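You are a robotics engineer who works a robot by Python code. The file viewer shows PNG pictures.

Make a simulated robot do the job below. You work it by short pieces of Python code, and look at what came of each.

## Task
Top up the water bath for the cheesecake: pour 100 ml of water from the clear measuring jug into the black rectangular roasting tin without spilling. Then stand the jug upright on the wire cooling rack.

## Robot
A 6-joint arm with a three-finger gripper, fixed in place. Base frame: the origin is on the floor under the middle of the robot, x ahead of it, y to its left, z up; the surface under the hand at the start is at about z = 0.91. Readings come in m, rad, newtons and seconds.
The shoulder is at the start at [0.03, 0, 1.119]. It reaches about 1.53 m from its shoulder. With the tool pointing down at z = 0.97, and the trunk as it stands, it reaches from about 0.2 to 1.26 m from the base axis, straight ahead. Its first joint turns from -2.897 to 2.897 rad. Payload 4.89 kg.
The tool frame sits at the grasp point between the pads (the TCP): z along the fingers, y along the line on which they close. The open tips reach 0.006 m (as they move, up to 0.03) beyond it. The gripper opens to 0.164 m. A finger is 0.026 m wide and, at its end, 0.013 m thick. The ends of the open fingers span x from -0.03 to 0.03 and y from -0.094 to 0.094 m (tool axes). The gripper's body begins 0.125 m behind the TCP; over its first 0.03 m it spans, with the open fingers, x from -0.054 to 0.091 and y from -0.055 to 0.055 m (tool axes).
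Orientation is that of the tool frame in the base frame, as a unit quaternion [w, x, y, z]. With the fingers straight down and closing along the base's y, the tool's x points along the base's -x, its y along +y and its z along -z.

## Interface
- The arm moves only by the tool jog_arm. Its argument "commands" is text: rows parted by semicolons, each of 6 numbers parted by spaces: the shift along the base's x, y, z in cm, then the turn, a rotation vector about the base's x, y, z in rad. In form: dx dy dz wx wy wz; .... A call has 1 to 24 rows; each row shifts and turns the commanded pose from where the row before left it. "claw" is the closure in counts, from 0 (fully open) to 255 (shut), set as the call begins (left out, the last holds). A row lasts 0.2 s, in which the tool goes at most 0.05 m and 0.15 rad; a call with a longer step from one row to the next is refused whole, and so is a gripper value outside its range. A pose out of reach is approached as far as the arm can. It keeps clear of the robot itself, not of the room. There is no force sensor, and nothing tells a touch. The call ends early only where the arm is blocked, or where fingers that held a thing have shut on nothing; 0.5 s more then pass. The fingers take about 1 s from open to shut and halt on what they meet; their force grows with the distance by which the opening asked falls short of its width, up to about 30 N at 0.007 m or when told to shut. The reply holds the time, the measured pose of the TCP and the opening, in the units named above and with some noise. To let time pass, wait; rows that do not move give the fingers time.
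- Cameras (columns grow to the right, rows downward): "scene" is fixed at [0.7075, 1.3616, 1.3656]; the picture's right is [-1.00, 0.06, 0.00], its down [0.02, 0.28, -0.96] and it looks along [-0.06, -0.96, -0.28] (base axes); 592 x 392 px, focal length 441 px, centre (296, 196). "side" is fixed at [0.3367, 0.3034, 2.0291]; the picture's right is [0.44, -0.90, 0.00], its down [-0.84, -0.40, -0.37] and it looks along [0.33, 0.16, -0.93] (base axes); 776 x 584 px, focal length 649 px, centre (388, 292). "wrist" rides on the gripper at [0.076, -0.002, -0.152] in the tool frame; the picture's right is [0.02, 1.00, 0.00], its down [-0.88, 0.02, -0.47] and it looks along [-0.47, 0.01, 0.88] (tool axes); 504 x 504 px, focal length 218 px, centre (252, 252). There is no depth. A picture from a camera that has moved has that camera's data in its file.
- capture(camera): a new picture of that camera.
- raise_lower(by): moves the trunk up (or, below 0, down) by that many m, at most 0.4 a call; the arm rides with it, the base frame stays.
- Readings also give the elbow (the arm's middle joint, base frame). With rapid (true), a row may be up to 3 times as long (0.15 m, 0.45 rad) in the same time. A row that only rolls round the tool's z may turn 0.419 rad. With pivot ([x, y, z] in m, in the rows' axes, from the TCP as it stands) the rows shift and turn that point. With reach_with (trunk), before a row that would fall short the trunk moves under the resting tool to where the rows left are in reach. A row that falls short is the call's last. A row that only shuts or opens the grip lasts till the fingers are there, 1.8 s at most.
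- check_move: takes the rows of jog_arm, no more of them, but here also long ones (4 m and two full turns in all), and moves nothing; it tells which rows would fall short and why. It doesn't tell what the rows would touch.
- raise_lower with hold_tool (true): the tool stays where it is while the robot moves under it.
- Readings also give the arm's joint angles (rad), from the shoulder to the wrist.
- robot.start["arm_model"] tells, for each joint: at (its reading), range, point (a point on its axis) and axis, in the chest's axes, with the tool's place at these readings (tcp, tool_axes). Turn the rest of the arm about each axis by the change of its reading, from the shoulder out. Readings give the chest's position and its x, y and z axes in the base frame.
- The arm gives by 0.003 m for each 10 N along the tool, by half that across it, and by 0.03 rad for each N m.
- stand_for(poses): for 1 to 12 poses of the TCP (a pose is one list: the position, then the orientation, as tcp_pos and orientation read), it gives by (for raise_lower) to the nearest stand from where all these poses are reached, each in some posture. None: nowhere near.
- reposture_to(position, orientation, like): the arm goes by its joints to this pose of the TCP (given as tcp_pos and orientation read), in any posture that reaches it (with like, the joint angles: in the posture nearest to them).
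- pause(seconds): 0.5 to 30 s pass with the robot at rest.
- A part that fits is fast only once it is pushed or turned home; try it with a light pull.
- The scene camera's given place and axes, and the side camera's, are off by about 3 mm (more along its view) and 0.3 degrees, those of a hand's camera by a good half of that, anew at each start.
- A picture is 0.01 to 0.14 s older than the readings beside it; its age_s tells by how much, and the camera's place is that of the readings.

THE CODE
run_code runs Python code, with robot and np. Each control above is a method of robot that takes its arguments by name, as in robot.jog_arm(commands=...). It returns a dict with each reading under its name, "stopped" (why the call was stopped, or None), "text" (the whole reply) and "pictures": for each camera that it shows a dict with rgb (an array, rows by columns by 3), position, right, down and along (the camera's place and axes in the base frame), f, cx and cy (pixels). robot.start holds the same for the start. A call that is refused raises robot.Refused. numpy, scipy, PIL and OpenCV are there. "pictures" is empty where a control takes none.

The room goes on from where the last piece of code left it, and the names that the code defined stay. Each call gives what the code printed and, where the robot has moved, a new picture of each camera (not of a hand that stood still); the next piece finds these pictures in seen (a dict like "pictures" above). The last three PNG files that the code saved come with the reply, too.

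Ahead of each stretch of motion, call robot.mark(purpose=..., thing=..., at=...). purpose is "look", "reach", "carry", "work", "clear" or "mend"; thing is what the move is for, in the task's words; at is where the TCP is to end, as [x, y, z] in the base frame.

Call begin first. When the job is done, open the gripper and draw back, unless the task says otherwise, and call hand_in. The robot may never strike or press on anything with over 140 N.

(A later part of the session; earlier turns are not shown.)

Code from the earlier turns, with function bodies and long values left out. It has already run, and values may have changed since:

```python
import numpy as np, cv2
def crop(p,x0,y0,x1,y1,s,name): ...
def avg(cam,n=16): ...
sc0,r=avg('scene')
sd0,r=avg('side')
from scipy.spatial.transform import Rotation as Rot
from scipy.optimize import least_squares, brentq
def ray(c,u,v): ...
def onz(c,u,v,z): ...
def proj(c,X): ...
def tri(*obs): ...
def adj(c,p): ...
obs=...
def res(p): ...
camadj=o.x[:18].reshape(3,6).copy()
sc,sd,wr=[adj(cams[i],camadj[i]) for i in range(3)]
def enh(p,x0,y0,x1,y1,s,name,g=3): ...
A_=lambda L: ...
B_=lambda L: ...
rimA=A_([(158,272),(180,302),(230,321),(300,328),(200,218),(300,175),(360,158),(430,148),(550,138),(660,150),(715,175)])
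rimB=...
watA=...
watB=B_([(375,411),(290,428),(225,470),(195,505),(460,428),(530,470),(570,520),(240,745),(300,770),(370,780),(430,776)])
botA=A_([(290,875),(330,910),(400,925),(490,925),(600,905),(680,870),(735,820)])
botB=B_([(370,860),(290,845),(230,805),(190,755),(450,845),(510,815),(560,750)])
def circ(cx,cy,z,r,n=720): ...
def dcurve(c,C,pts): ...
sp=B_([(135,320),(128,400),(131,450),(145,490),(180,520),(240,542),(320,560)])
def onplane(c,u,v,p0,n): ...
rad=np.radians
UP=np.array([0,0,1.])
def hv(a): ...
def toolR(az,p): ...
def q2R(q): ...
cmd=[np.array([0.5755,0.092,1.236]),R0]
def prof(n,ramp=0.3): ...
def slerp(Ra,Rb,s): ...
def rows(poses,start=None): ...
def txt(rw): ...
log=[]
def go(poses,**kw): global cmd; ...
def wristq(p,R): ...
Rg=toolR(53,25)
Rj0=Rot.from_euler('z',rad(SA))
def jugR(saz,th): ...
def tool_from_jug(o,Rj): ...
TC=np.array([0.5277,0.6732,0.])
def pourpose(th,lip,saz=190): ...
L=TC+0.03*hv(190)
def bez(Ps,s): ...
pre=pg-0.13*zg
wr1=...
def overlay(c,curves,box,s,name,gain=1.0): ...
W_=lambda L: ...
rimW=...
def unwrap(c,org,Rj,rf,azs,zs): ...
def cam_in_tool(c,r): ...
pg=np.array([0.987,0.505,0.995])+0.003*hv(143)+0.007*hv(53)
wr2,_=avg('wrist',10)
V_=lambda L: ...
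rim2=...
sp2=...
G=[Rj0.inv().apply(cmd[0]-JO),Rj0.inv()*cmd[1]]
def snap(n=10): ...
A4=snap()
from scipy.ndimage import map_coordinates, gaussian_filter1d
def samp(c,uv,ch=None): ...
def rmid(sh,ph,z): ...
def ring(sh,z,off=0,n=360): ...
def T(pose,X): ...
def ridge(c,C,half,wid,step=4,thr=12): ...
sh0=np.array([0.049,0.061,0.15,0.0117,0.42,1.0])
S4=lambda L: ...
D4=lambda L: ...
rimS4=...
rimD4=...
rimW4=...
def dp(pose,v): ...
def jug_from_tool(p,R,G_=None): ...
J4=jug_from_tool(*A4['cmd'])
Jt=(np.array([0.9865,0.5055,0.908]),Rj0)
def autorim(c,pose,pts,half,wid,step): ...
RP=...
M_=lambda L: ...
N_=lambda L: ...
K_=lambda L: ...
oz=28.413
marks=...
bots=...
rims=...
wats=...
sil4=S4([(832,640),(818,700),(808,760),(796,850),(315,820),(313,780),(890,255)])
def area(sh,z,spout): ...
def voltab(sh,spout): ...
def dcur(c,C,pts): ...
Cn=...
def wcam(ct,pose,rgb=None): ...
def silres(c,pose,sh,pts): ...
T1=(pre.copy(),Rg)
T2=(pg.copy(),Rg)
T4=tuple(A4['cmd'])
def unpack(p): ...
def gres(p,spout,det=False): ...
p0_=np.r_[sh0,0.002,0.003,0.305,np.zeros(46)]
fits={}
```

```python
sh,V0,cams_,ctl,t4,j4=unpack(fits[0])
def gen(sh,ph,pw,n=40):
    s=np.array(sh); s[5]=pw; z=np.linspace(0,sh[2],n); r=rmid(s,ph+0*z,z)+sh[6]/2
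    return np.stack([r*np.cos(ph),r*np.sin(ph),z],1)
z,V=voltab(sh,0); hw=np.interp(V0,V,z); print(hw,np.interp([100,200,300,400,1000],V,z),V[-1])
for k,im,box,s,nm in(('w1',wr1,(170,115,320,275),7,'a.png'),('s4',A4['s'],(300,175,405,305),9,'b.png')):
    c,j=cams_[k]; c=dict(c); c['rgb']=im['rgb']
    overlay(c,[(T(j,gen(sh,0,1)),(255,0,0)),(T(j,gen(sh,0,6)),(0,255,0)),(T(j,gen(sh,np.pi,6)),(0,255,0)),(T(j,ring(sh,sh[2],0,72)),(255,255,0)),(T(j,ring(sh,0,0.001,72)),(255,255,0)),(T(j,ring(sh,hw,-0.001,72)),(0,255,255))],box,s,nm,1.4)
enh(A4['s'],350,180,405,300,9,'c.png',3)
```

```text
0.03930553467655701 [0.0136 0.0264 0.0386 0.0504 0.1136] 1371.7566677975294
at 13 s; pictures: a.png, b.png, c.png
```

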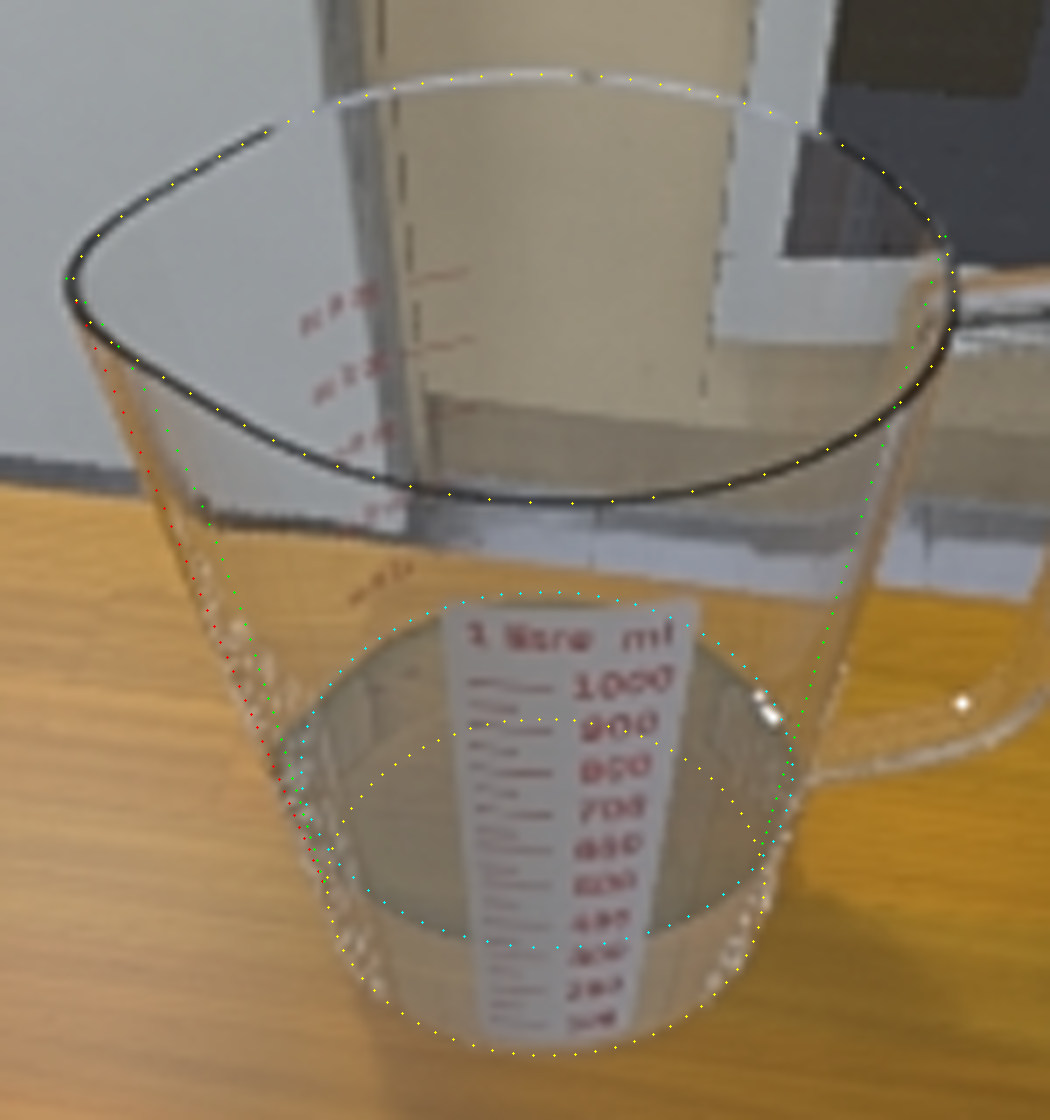

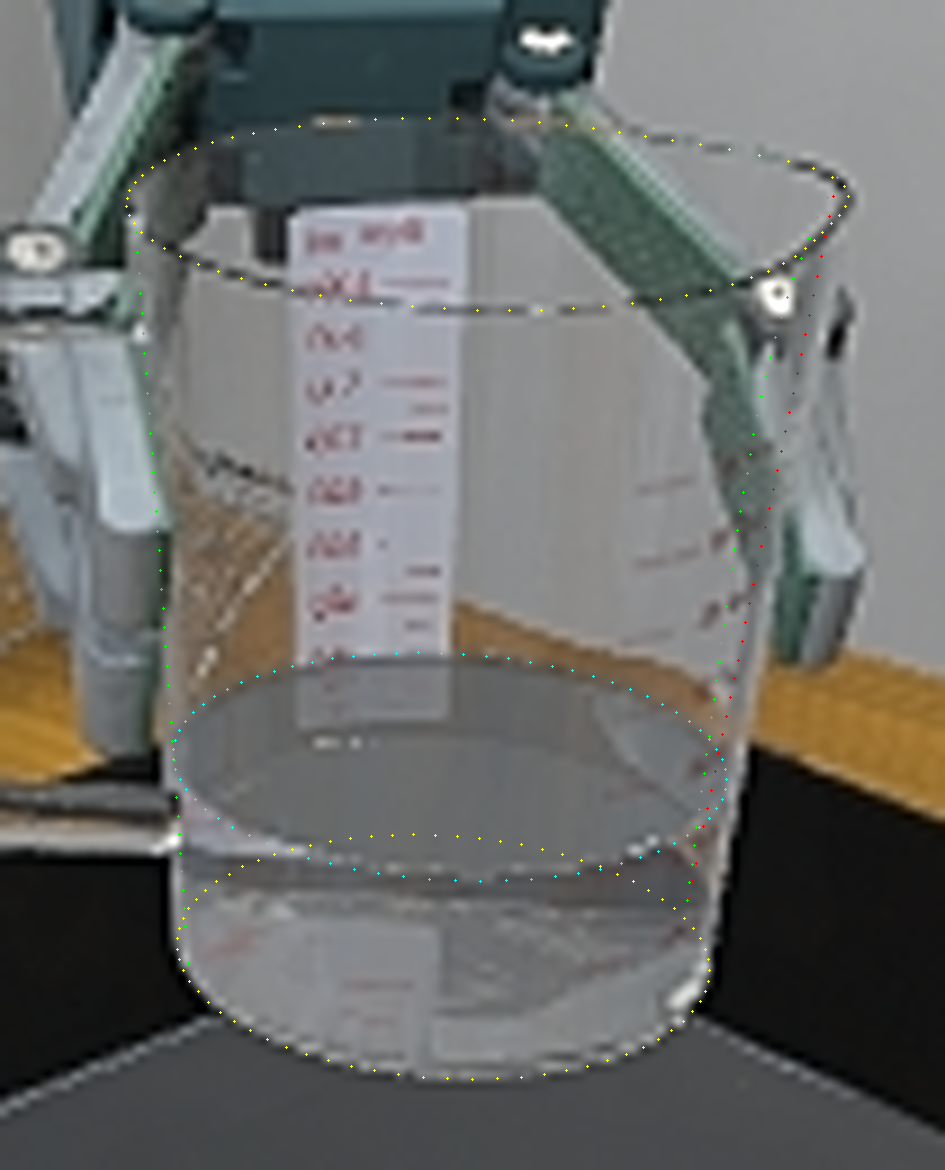

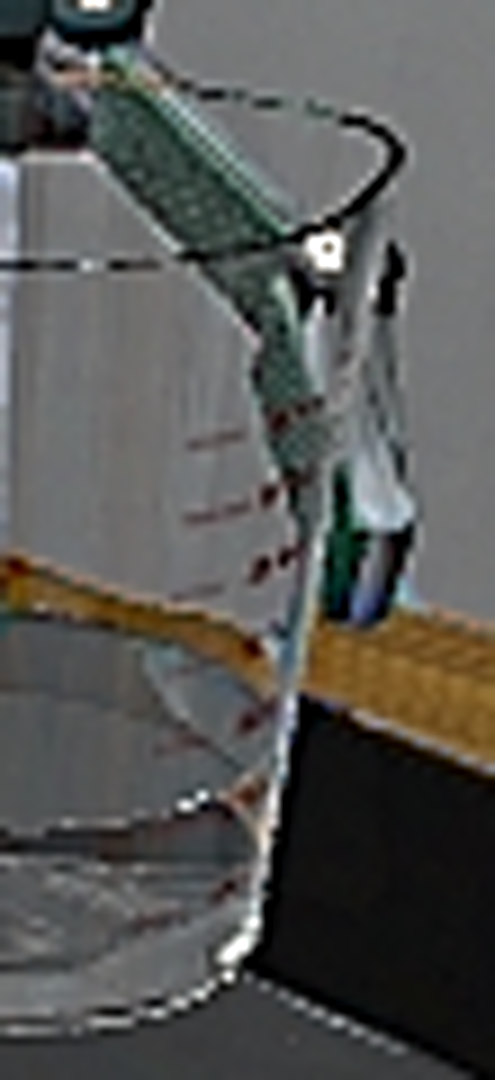

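```python
wats_all=dict(wats); wats={k:wats_all[k] for k in('w2','sd0')}
def gres1(p,spout):
    q=p.copy(); q[5]=1.0; R=gres(q,spout,True); R.pop('sil'); return np.r_[np.concatenate(list(R.values())),(p[5]-1)*100]
for spout in(1,0):
    p=fits[spout].copy(); p[5]=1
    o=least_squares(gres1,p,args=(spout,),loss='soft_l1',x_scale='jac',max_nfev=25); fits[spout]=o.x
    print('spout',spout,'cost',o.cost,'\nshape',o.x[:8]*[1e3,1e3,1e3,1e3,1,1,1e3,1e3],'V0',o.x[8]*1000,'\njt',o.x[9:13],'\n',o.x[13:].reshape(-1,6))
def volplane(sh,n,d,spout):
    # volume of interior with n.x<d (n unit, jug frame, n_z>0)
    s=np.array(sh); s[3]*=spout
    zs=np.linspace(sh[7],sh[2],81); zs=(zs[1:]+zs[:-1])/2; dz=(sh[2]-sh[7])/80
    ph=np.linspace(-np.pi,np.pi,720,endpoint=False)[None]; r=rmid(s,ph,zs[:,None])-sh[6]/2
    a=n[0]*np.cos(ph)+n[1]*np.sin(ph); b=(d-n[2]*zs)[:,None]; a=np.where(np.abs(a)<1e-9,1e-9,a)
    rc=np.clip(b/a,0,r); A=np.where(a>0,rc**2,r**2-rc**2)
    return A.mean(1).sum()*np.pi*dz*1e6
def keep(sh,th,vs,ls):
    n=np.array([-np.sin(rad(th)),0,np.cos(rad(th))]); lip=np.array([sh[1]-sh[6]/2+sh[3]*ls,0,sh[2]])
    return volplane(sh,n,n@lip,vs)
for th in range(62,80): print(th,'%.0f %.0f %.0f'%(keep(fits[0][:8],th,0,0),keep(fits[1][:8],th,1,1),keep(fits[0][:8],th,0,1)))
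sh,V0,cams_,ctl,t4,j4=unpack(fits[1])
print(j4[0],j4[1].as_euler('ZYX',degrees=True))
```

```text
spout 1 cost 89.37454950489385 
shape [ 48.8269  60.967  147.4371  11.0371   0.3872   1.       2.1618  -0.0616] V0 314.3308709567786 
jt [0.0003 0.0009 0.0019 0.001 ] 
 [[ 0.0033  0.0024  0.0022  0.0053 -0.0002  0.0216]
 [ 0.0006  0.001  -0.0017 -0.0012  0.0007 -0.0026]
 [-0.0023 -0.0034 -0.0016  0.0014  0.0005  0.0031]
 [ 0.0024  0.0042 -0.0042  0.0019  0.0012 -0.0036]
 [ 0.0004  0.0001 -0.0003 -0.001   0.0017 -0.0007]
 [-0.0009 -0.0002  0.0003  0.0004 -0.0031  0.0005]
 [ 0.0028  0.0009  0.0009  0.0077 -0.0022  0.0016]]
spout 0 cost 82.75359456338063 
shape [ 49.3247  61.252  147.8056  11.1128   0.3876   1.       2.0048   0.3888] V0 311.5332960127364 
jt [0.0019 0.0007 0.0007 0.0005] 
 [[ 0.0033  0.003   0.0012  0.005  -0.0007  0.0217]
 [ 0.0003  0.0021 -0.0016 -0.0016  0.0006 -0.0025]
 [-0.0023 -0.0003 -0.0015  0.0012 -0.      0.0035]
 [ 0.0012  0.0028 -0.0011  0.0023  0.0011 -0.0035]
 [ 0.0003 -0.0002 -0.0002 -0.0009  0.0017 -0.0009]
 [-0.0005 -0.      0.0002  0.0004 -0.0029  0.0006]
 [ 0.0015  0.0009  0.001   0.007  -0.0027  0.0019]]
62 366 259 238
63 343 238 217
64 320 217 197
65 298 198 177
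66 276 178 158
67 255 160 141
68 235 142 123
69 215 126 107
70 196 110 92
71 177 95 78
72 159 80 64
73 142 67 52
74 125 54 41
75 109 43 30
76 94 33 22
77 79 23 14
78 66 15 8
79 53 8 3
[0.5733 0.6831 1.0122] [-168.7604    0.0696   -0.2985]
at 13 s; pictures: none, as the robot has not moved
```

```python
sh,V0,cams_,ctl,t4,j4=unpack(fits[0])
G=[j4[1].inv().apply(T4[0]-j4[0]),j4[1].inv()*T4[1]]
LIP=np.array([0.072,0,0.1478])
# wrist camera in the jug frame
cw4=cams_['w4'][0]; CJ=wcam(cw4,(-j4[1].inv().apply(j4[0]),j4[1].inv()))
lip0=T(j4,LIP); print(lip0,L); SAZ=191.24
LP=np.array([lip0[0],lip0[1],1.035])
poses=[]
for s in prof(18,0.4):
    Rj=slerp(j4[1],jugR(SAZ,55),s); th=rad(55*s)
    low=j4[0][2]+(0.968-j4[0][2])*s**2
    lip=np.array([LP[0],LP[1],low+0.1478*np.cos(th)-0.0217*np.sin(th)])
    poses.append(tool_from_jug(lip-Rj.apply(LIP),Rj))
    b=T((lip-Rj.apply(LIP),Rj),ring(sh,-0.002,0.001)); v=(b-TC)@hv(35.6); 
    print(round(55*s,1),lip,poses[-1][0],'rim clearance',np.hypot(v-0.138,b[:,2]-0.972).min().round(3))
ck=robot.check_move(commands=txt(rows(poses)))['text']; print(ck)
if 'every row' in ck:
    robot.mark(purpose='work',thing='pour 100 ml of water from the jug into the roasting tin',at=[float(v) for v in pourpose(64,LP,SAZ)[0]])
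    r=go(poses); TH=55
    A5=snap(8)
    crop(A5['s']['rgb']*1.5,280,190,440,340,7,'a.png')
    crop(A5['w']['rgb']*1.5,90,90,400,380,4,'b.png')
    crop(A5['d']['rgb']*1.5,160,240,320,400,6,'c.png')
```

```text
[0.5026 0.6688 1.1589] [0.4982 0.668  0.    ]
0.1 [0.5026 0.6688 1.159 ] [0.5709 0.687  1.0972] rim clearance 0.058
0.6 [0.5026 0.6688 1.1588] [0.5715 0.6871 1.0976] rim clearance 0.058
2.0 [0.5026 0.6688 1.1581] [0.5729 0.6874 1.0987] rim clearance 0.057
4.4 [0.5026 0.6688 1.1567] [0.5753 0.6878 1.1003] rim clearance 0.056
7.9 [0.5026 0.6688 1.1537] [0.5786 0.6885 1.1021] rim clearance 0.057
12.3 [0.5026 0.6688 1.1488] [0.5823 0.6892 1.1034] rim clearance 0.058
17.3 [0.5026 0.6688 1.1416] [0.5858 0.6898 1.1034] rim clearance 0.058
22.4 [0.5026 0.6688 1.1324] [0.5888 0.6904 1.102 ] rim clearance 0.057
27.5 [0.5026 0.6688 1.1215] [0.5911 0.6908 1.0991] rim clearance 0.053
32.6 [0.5026 0.6688 1.1089] [0.5927 0.6911 1.0946] rim clearance 0.048
37.7 [0.5026 0.6688 1.0946] [0.5936 0.6913 1.0886] rim clearance 0.042
42.7 [0.5026 0.6688 1.0792] [0.5938 0.6913 1.0813] rim clearance 0.035
47.1 [0.5026 0.6688 1.0643] [0.5934 0.6912 1.0736] rim clearance 0.028
50.6 [0.5026 0.6688 1.0517] [0.5926 0.691  1.0667] rim clearance 0.022
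53.0 [0.5026 0.6688 1.0425] [0.5919 0.6909 1.0615] rim clearance 0.019
54.4 [0.5026 0.6688 1.0373] [0.5914 0.6908 1.0584] rim clearance 0.017
54.9 [0.5026 0.6688 1.0352] [0.5913 0.6907 1.0572] rim clearance 0.016
55.0 [0.5026 0.6688 1.035 ] [0.5912 0.6907 1.0571] rim clearance 0.016
every row is in reach
t 16.7 stopped None pos [0.5927, 0.6907, 1.0566] err [ 0.0015 -0.     -0.0005] rot err deg [-0.0616  0.1703  0.3045] w 0.1158 q [-0.693, 0.607, 0.0, 2.775, 1.356, 0.637, 0.792]
at 17 s; pictures: scene, wrist, side, a.png, b.png, c.png
```

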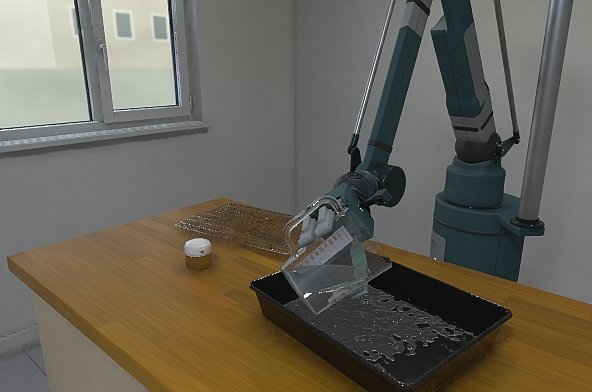

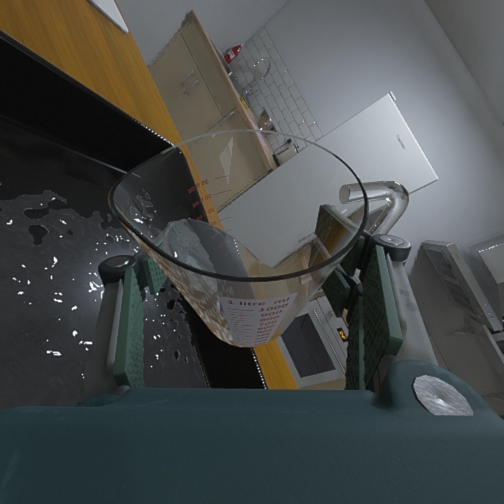

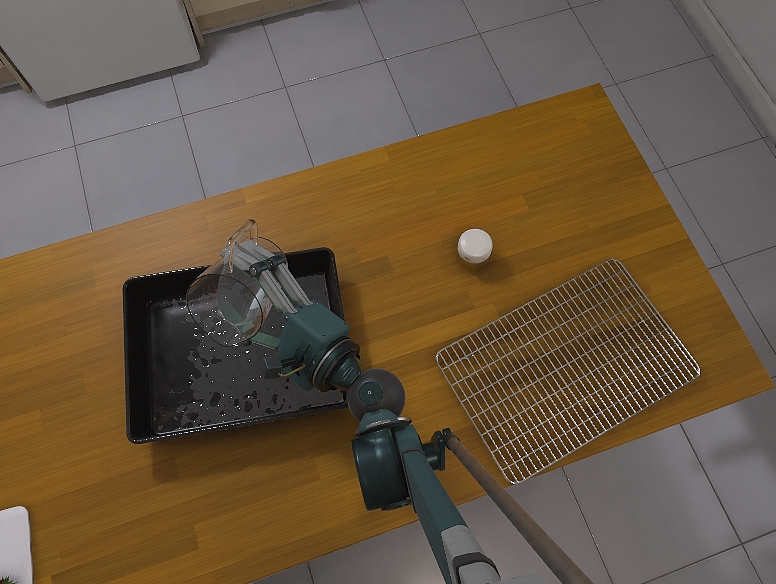

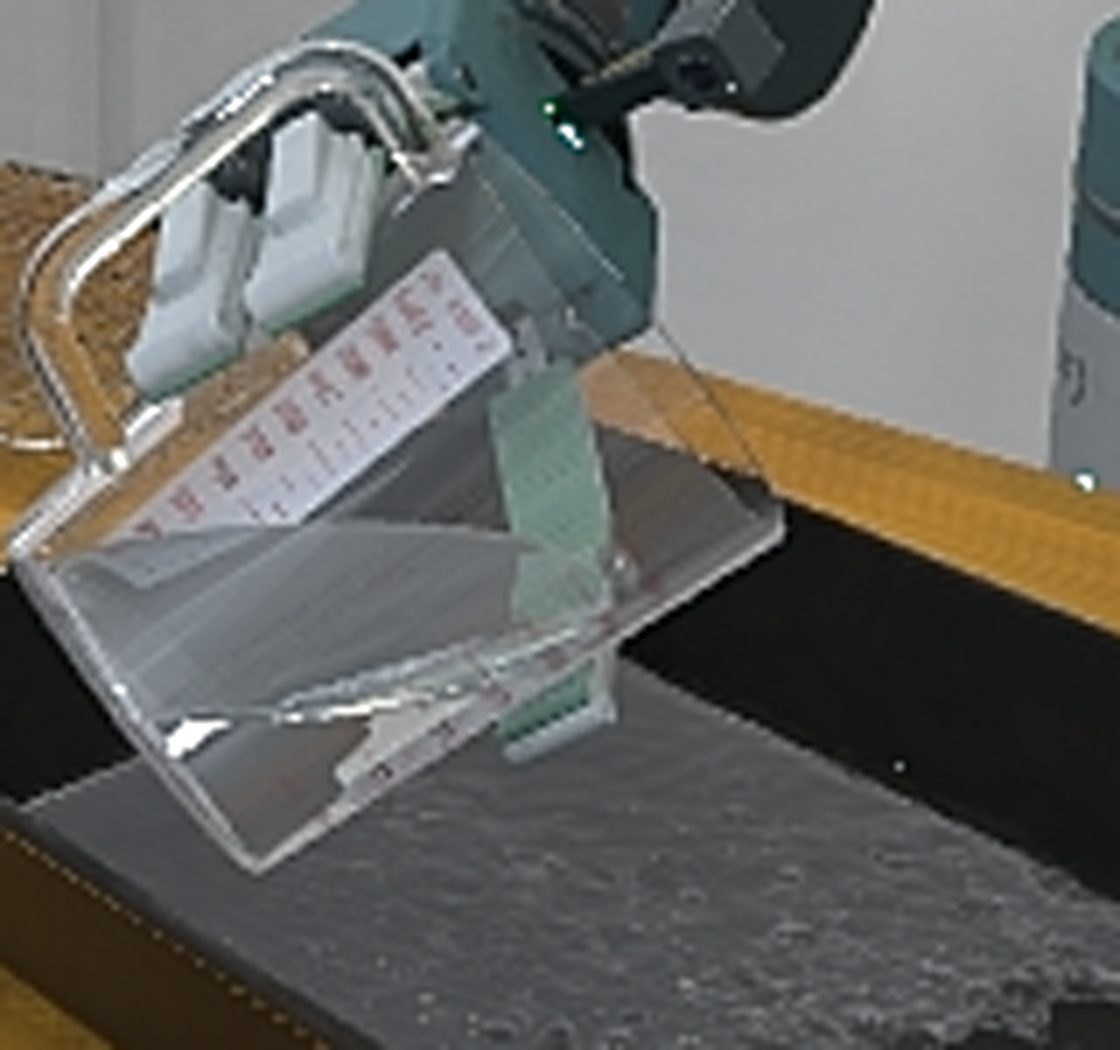

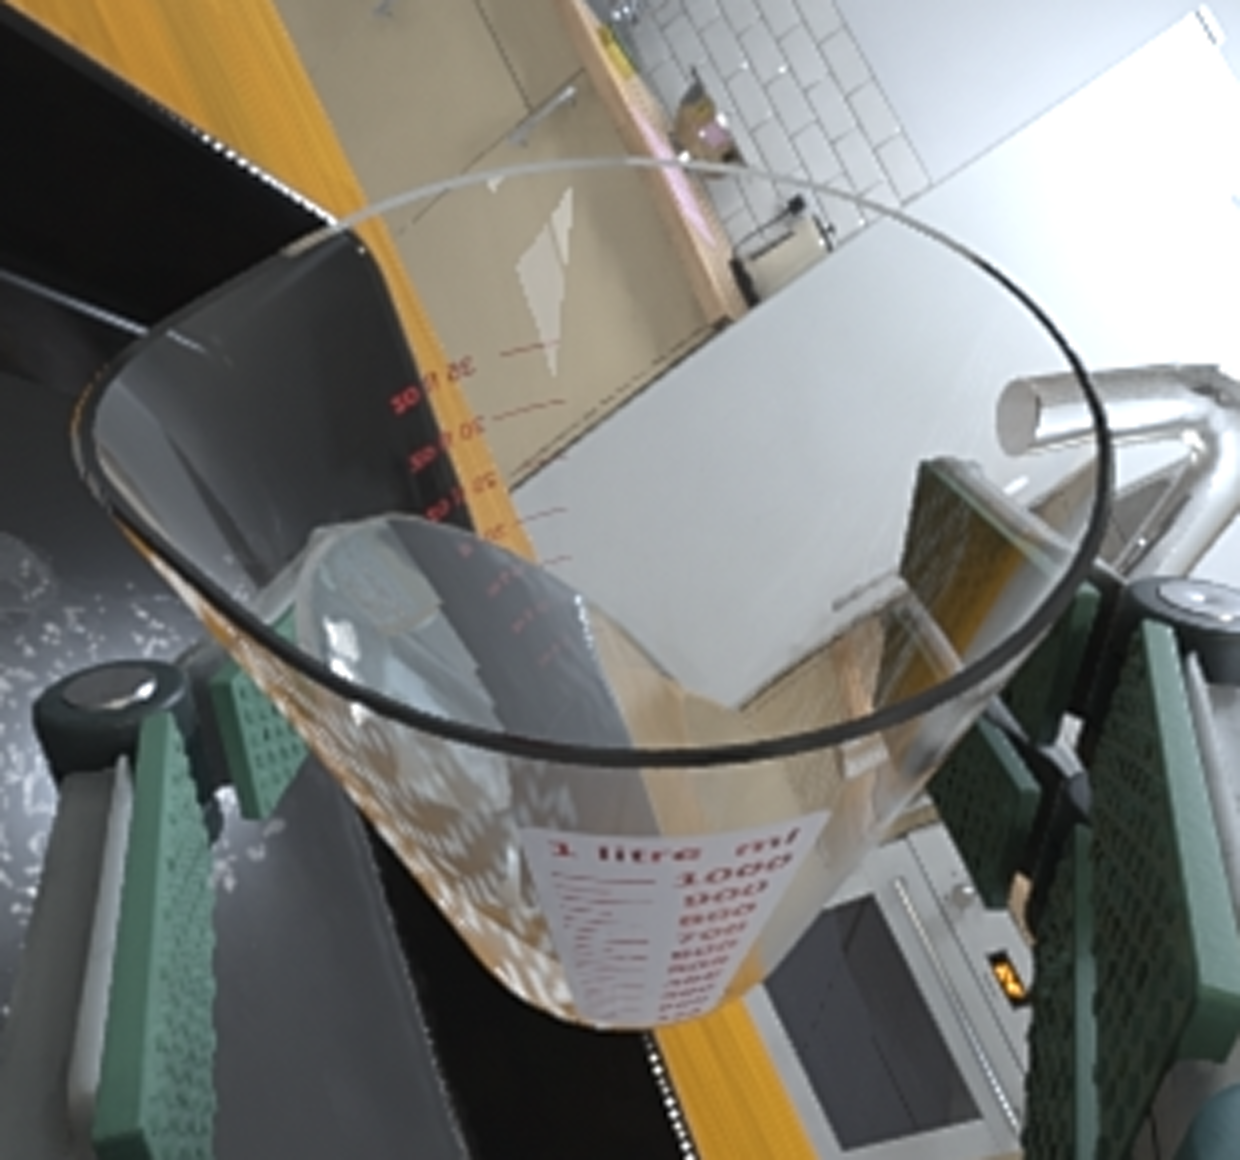

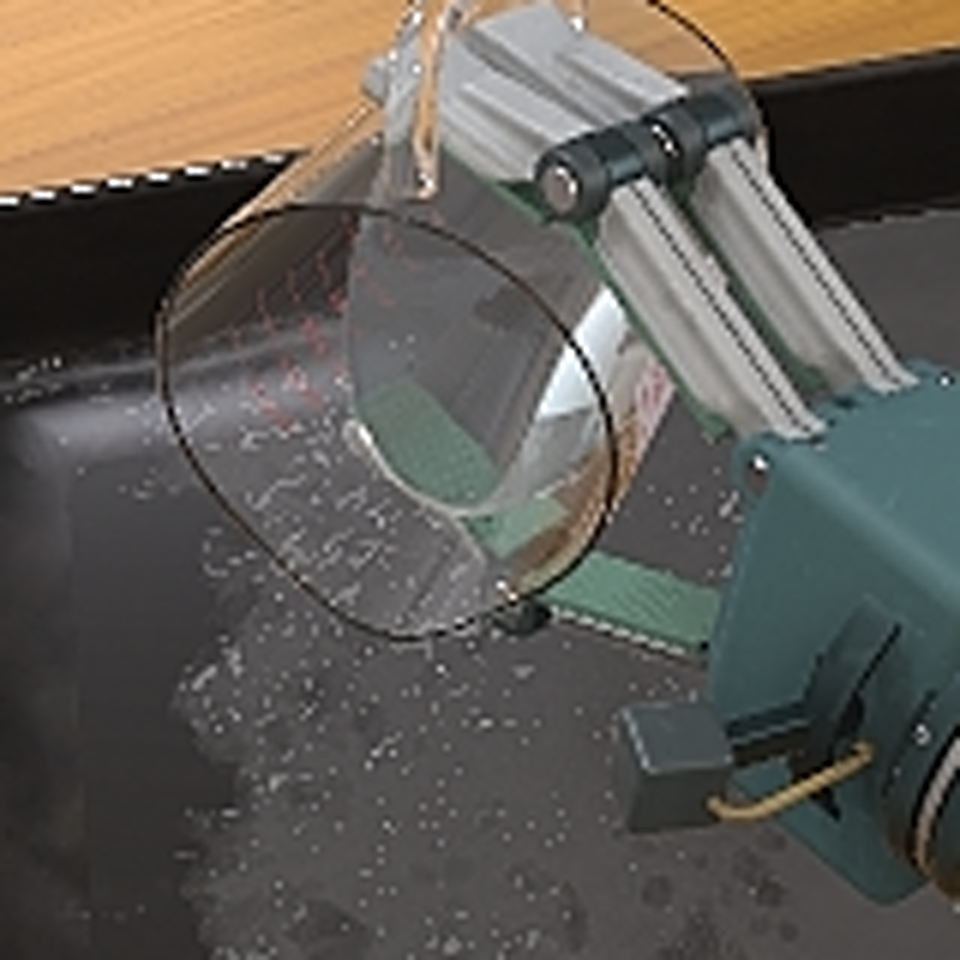

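```python
def shift(a,b,box):
    x0,y0,x1,y1=box; f=lambda p:np.asarray(p['rgb'],np.float32).mean(2)[y0:y1,x0:x1].copy()
    W=np.eye(2,3,dtype=np.float32); cc,W=cv2.findTransformECC(f(a),f(b),W,cv2.MOTION_TRANSLATION,(3,100,1e-6),None,1); return W[:,2],round(cc,3)
print('tin',shift(sd0,A5['d'],(115,268,145,298)),shift(sd0,A5['d'],(315,240,345,268)),shift(sc0,A5['s'],(490,295,520,325)))
r=robot.pause(seconds=3); log.append(r); print(r['text'])
A6=snap(8)
def show(A):
    crop(A['s']['rgb']*1.5,275,200,435,360,7,'a.png')
    crop(A['w']['rgb']*1.5,90,150,330,370,5,'b.png')
    crop(A['d']['rgb']*1.5,160,240,320,400,6,'c.png')
show(A6)
```

```text
tin (array([ 0.001 , -0.0018], dtype=float32), 1.0) (array([-0.0047,  0.0056], dtype=float32), 1.0) (array([ 0.0265, -0.0394], dtype=float32), 0.995)
t: 23.5
tcp_pos: [0.5928, 0.6906, 1.0567]
orientation: [-0.122, 0.317, 0.681, 0.649]
width: 0.1158
joint angles: [-0.693, 0.607, 0.0, 2.773, 1.354, 0.637, 0.794]
elbow: [0.2924, 0.2171, 1.6071]
trunk travel left (down, up): [-0.166, 0.224]
chest position: [0.0004, 0.0009, 1.1182]
chest axes: [[1.0, 0.0, -0.0001], [0.0, 1.0, -0.0001], [0.0001, 0.0001, 1.0]]
at 24 s; pictures: scene, wrist, side, a.png, b.png, c.png
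```

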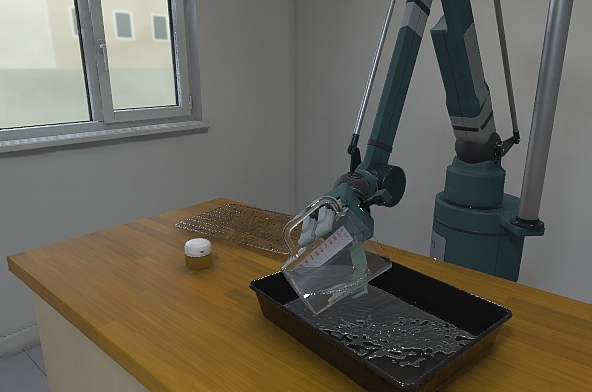

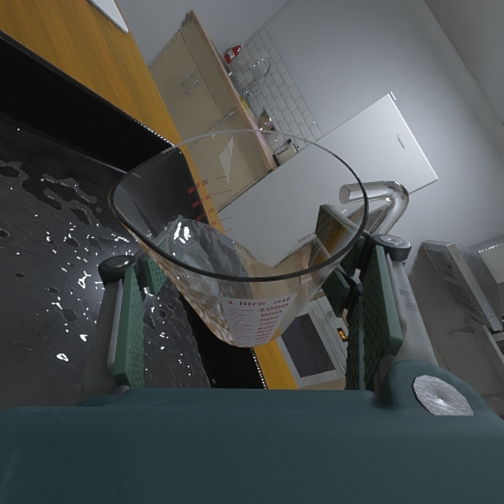

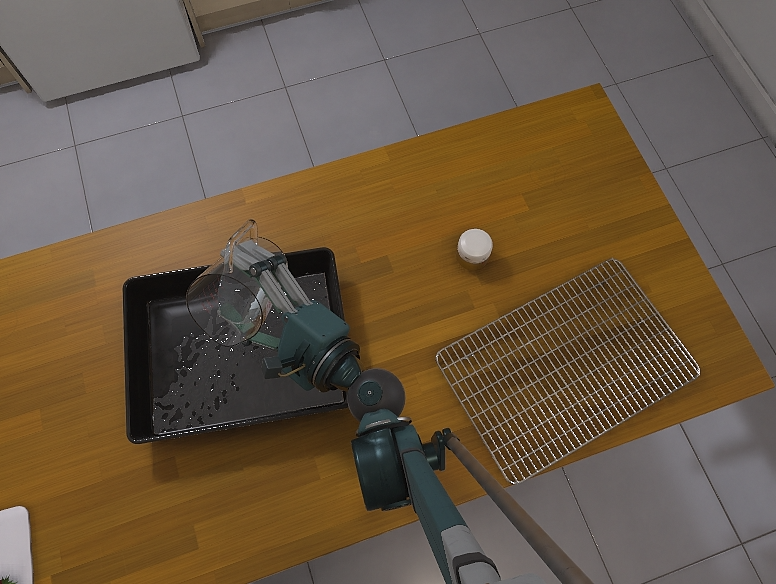

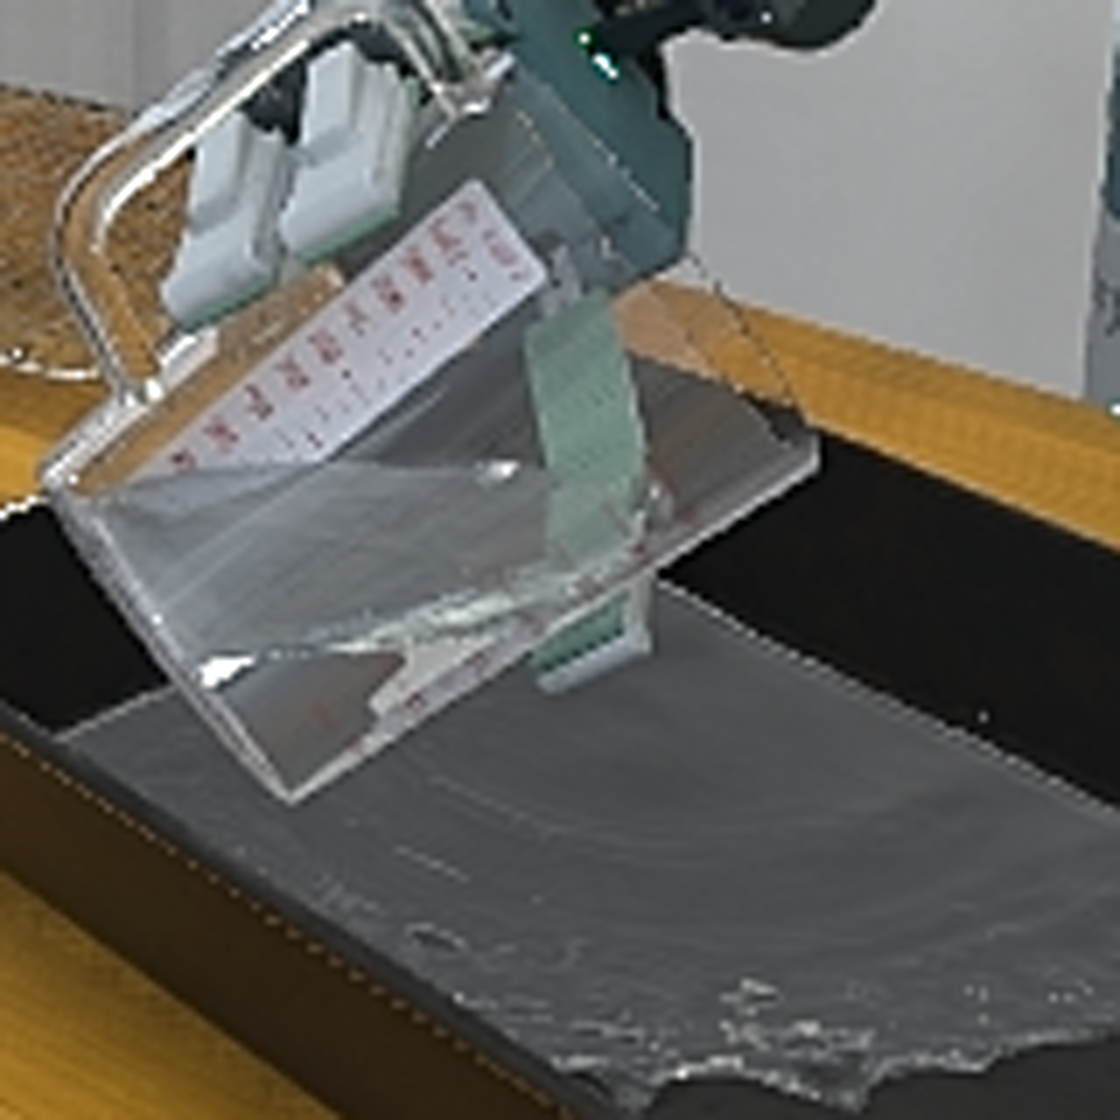

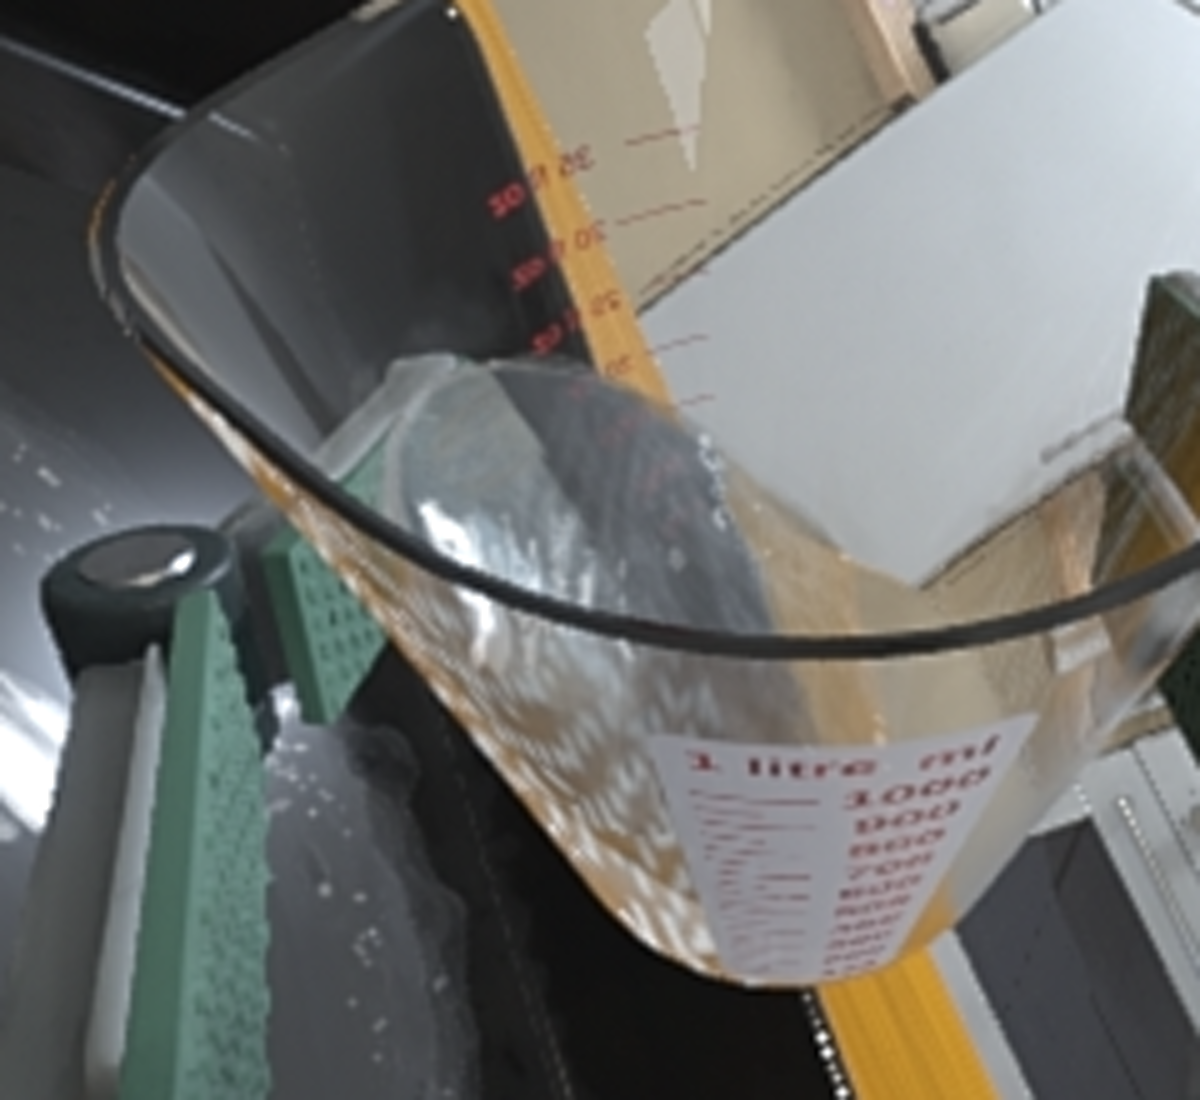

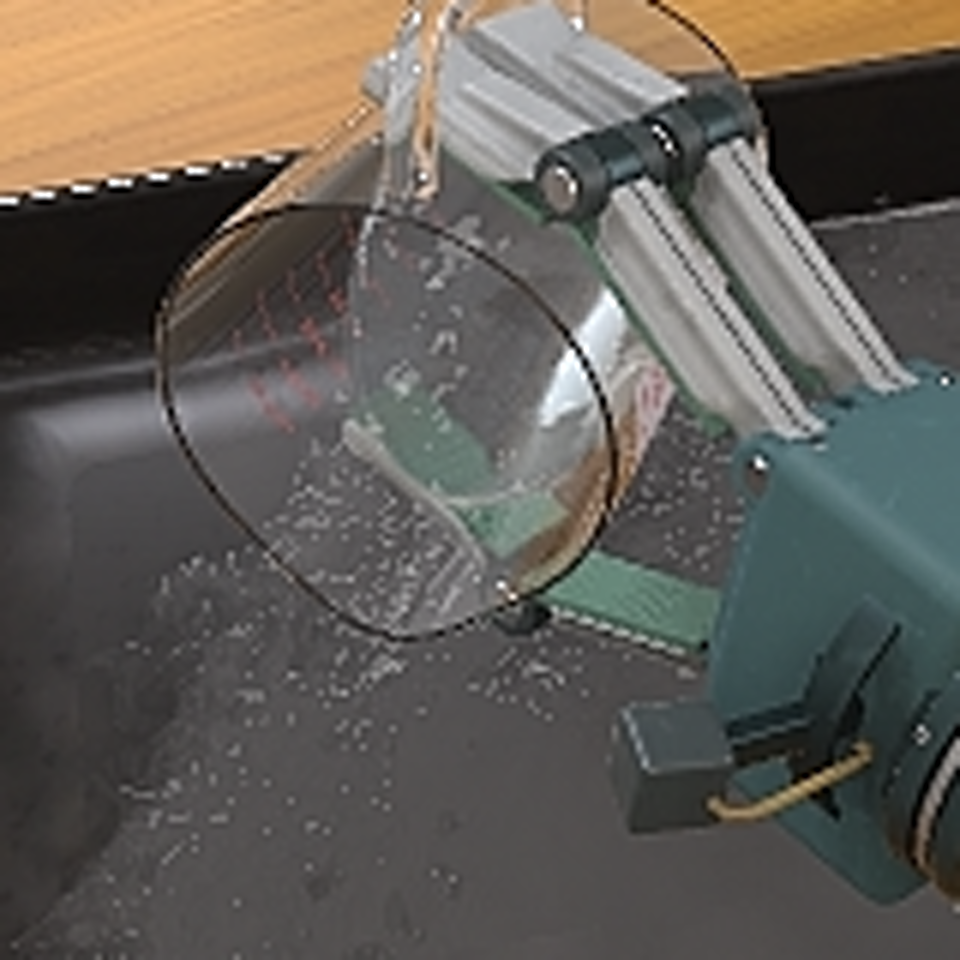

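```python
sF,dF=cams_['s4'][0],cams_['d4'][0]
def C_(A,k):
    c=dict({'s':sF,'d':dF}[k]); c['rgb']=A[k]['rgb']; return c
tc={n:tri(*[({0:sF,1:dF}[i],u,v) for i,u,v in obs[n] if i<2]) for n in obs if sum(i<2 for i,_,_ in obs[n])==2}
for n in tc: print(n,tc[n])
J6=jug_from_tool(*A6['cmd'])
rp=ridge(C_(A6,'d'),T(J6,ring(sh,sh[2])),2,2.2,4,8); print(len(rp))
S6=lambda L:np.array(L,float)/7+[275,200]
o=least_squares(lambda v:np.r_[dcur(dF,T(dp(J6,v),ring(sh,sh[2])),rp)/0.3,dcur(sF,T(dp(J6,v),ring(sh,sh[2])),S6([(745,325),(782,380),(650,205),(575,130),(817,462)]))/0.4,v[:3]/0.003,v[3:]/0.01],np.zeros(6),loss='soft_l1'); print(o.x,o.cost)
J6f=dp(J6,o.x); print(J6f[1].as_euler('ZYX',degrees=True))
b=T(J6f,ring(sh,-0.002,0.001)); a_,b_=tc['t2'][0],tc['t3'][0]; u=(b_-a_)/np.linalg.norm(b_-a_); n=np.cross(u,UP)
dv=(b-a_)@n; dz=b[:,2]-a_[2]; i=np.argmin(np.hypot(dv,dz)); print(n,dv[i],dz[i],b[i],b[:,2].min())
line=lambda a,b,n=60:a+(b-a)*np.linspace(0,1,n)[:,None]
cur=[(b[::4],(255,255,0)),(T(J6f,ring(sh,sh[2],0,72)),(0,255,0))]+[(line(tc[p][0],tc[q][0]),(255,0,255)) for p,q in(('t1','t2'),('t2','t3'),('t3','t4'),('t4','t1'))]
overlay(C_(A6,'s'),cur,(240,200,440,380),6,'a.png',1.5); overlay(C_(A6,'d'),cur,(160,210,360,400),6,'b.png',1.5)
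cw=wcam(CJ,J6f,A6['w']['rgb']); overlay(cw,cur,(60,90,360,400),4,'c.png',1.6)
```

```text
tf (array([1.3725, 0.2944, 0.9032]), [[0.2, 0.1], [0.1, -0.2]])
w (array([0.5247, 0.474 , 0.9127]), [[0.1, 0.0], [0.1, -0.1]])
t1 (array([0.5196, 0.4515, 0.973 ]), [[0.8, 0.1], [0.7, -0.8]])
t2 (array([0.7434, 0.6112, 0.972 ]), [[-0.5, -0.2], [-0.3, 0.4]])
t3 (array([0.5393, 0.9039, 0.9742]), [[-0.5, -0.1], [-0.3, 0.2]])
t4 (array([0.3135, 0.743 , 0.972 ]), [[0.8, 0.0], [0.7, -0.4]])
r1 (array([0.9804, 0.1355, 0.9201]), [[0.1, 0.0], [0.0, -0.1]])
r2 (array([0.6668, 0.3627, 0.9222]), [[0.2, 0.1], [0.2, -0.2]])
r3 (array([0.5248, 0.1617, 0.9207]), [[0.8, 0.2], [0.8, -1.1]])
jar (array([0.8777, 0.3831, 0.9657]), [[-0.1, -0.1], [-0.1, 0.2]])
50
[-0.0003 -0.0016 -0.0036 -0.0057  0.0023 -0.0058] 12.29752562689908
[-168.6722   54.8069    0.5134]
[ 0.8202  0.5721 -0.    ] -0.0116484238192967 0.011114408168109713 [0.6404 0.7385 0.9831] 0.9634573005499018
at 24 s; pictures: a.png, b.png, c.png
```

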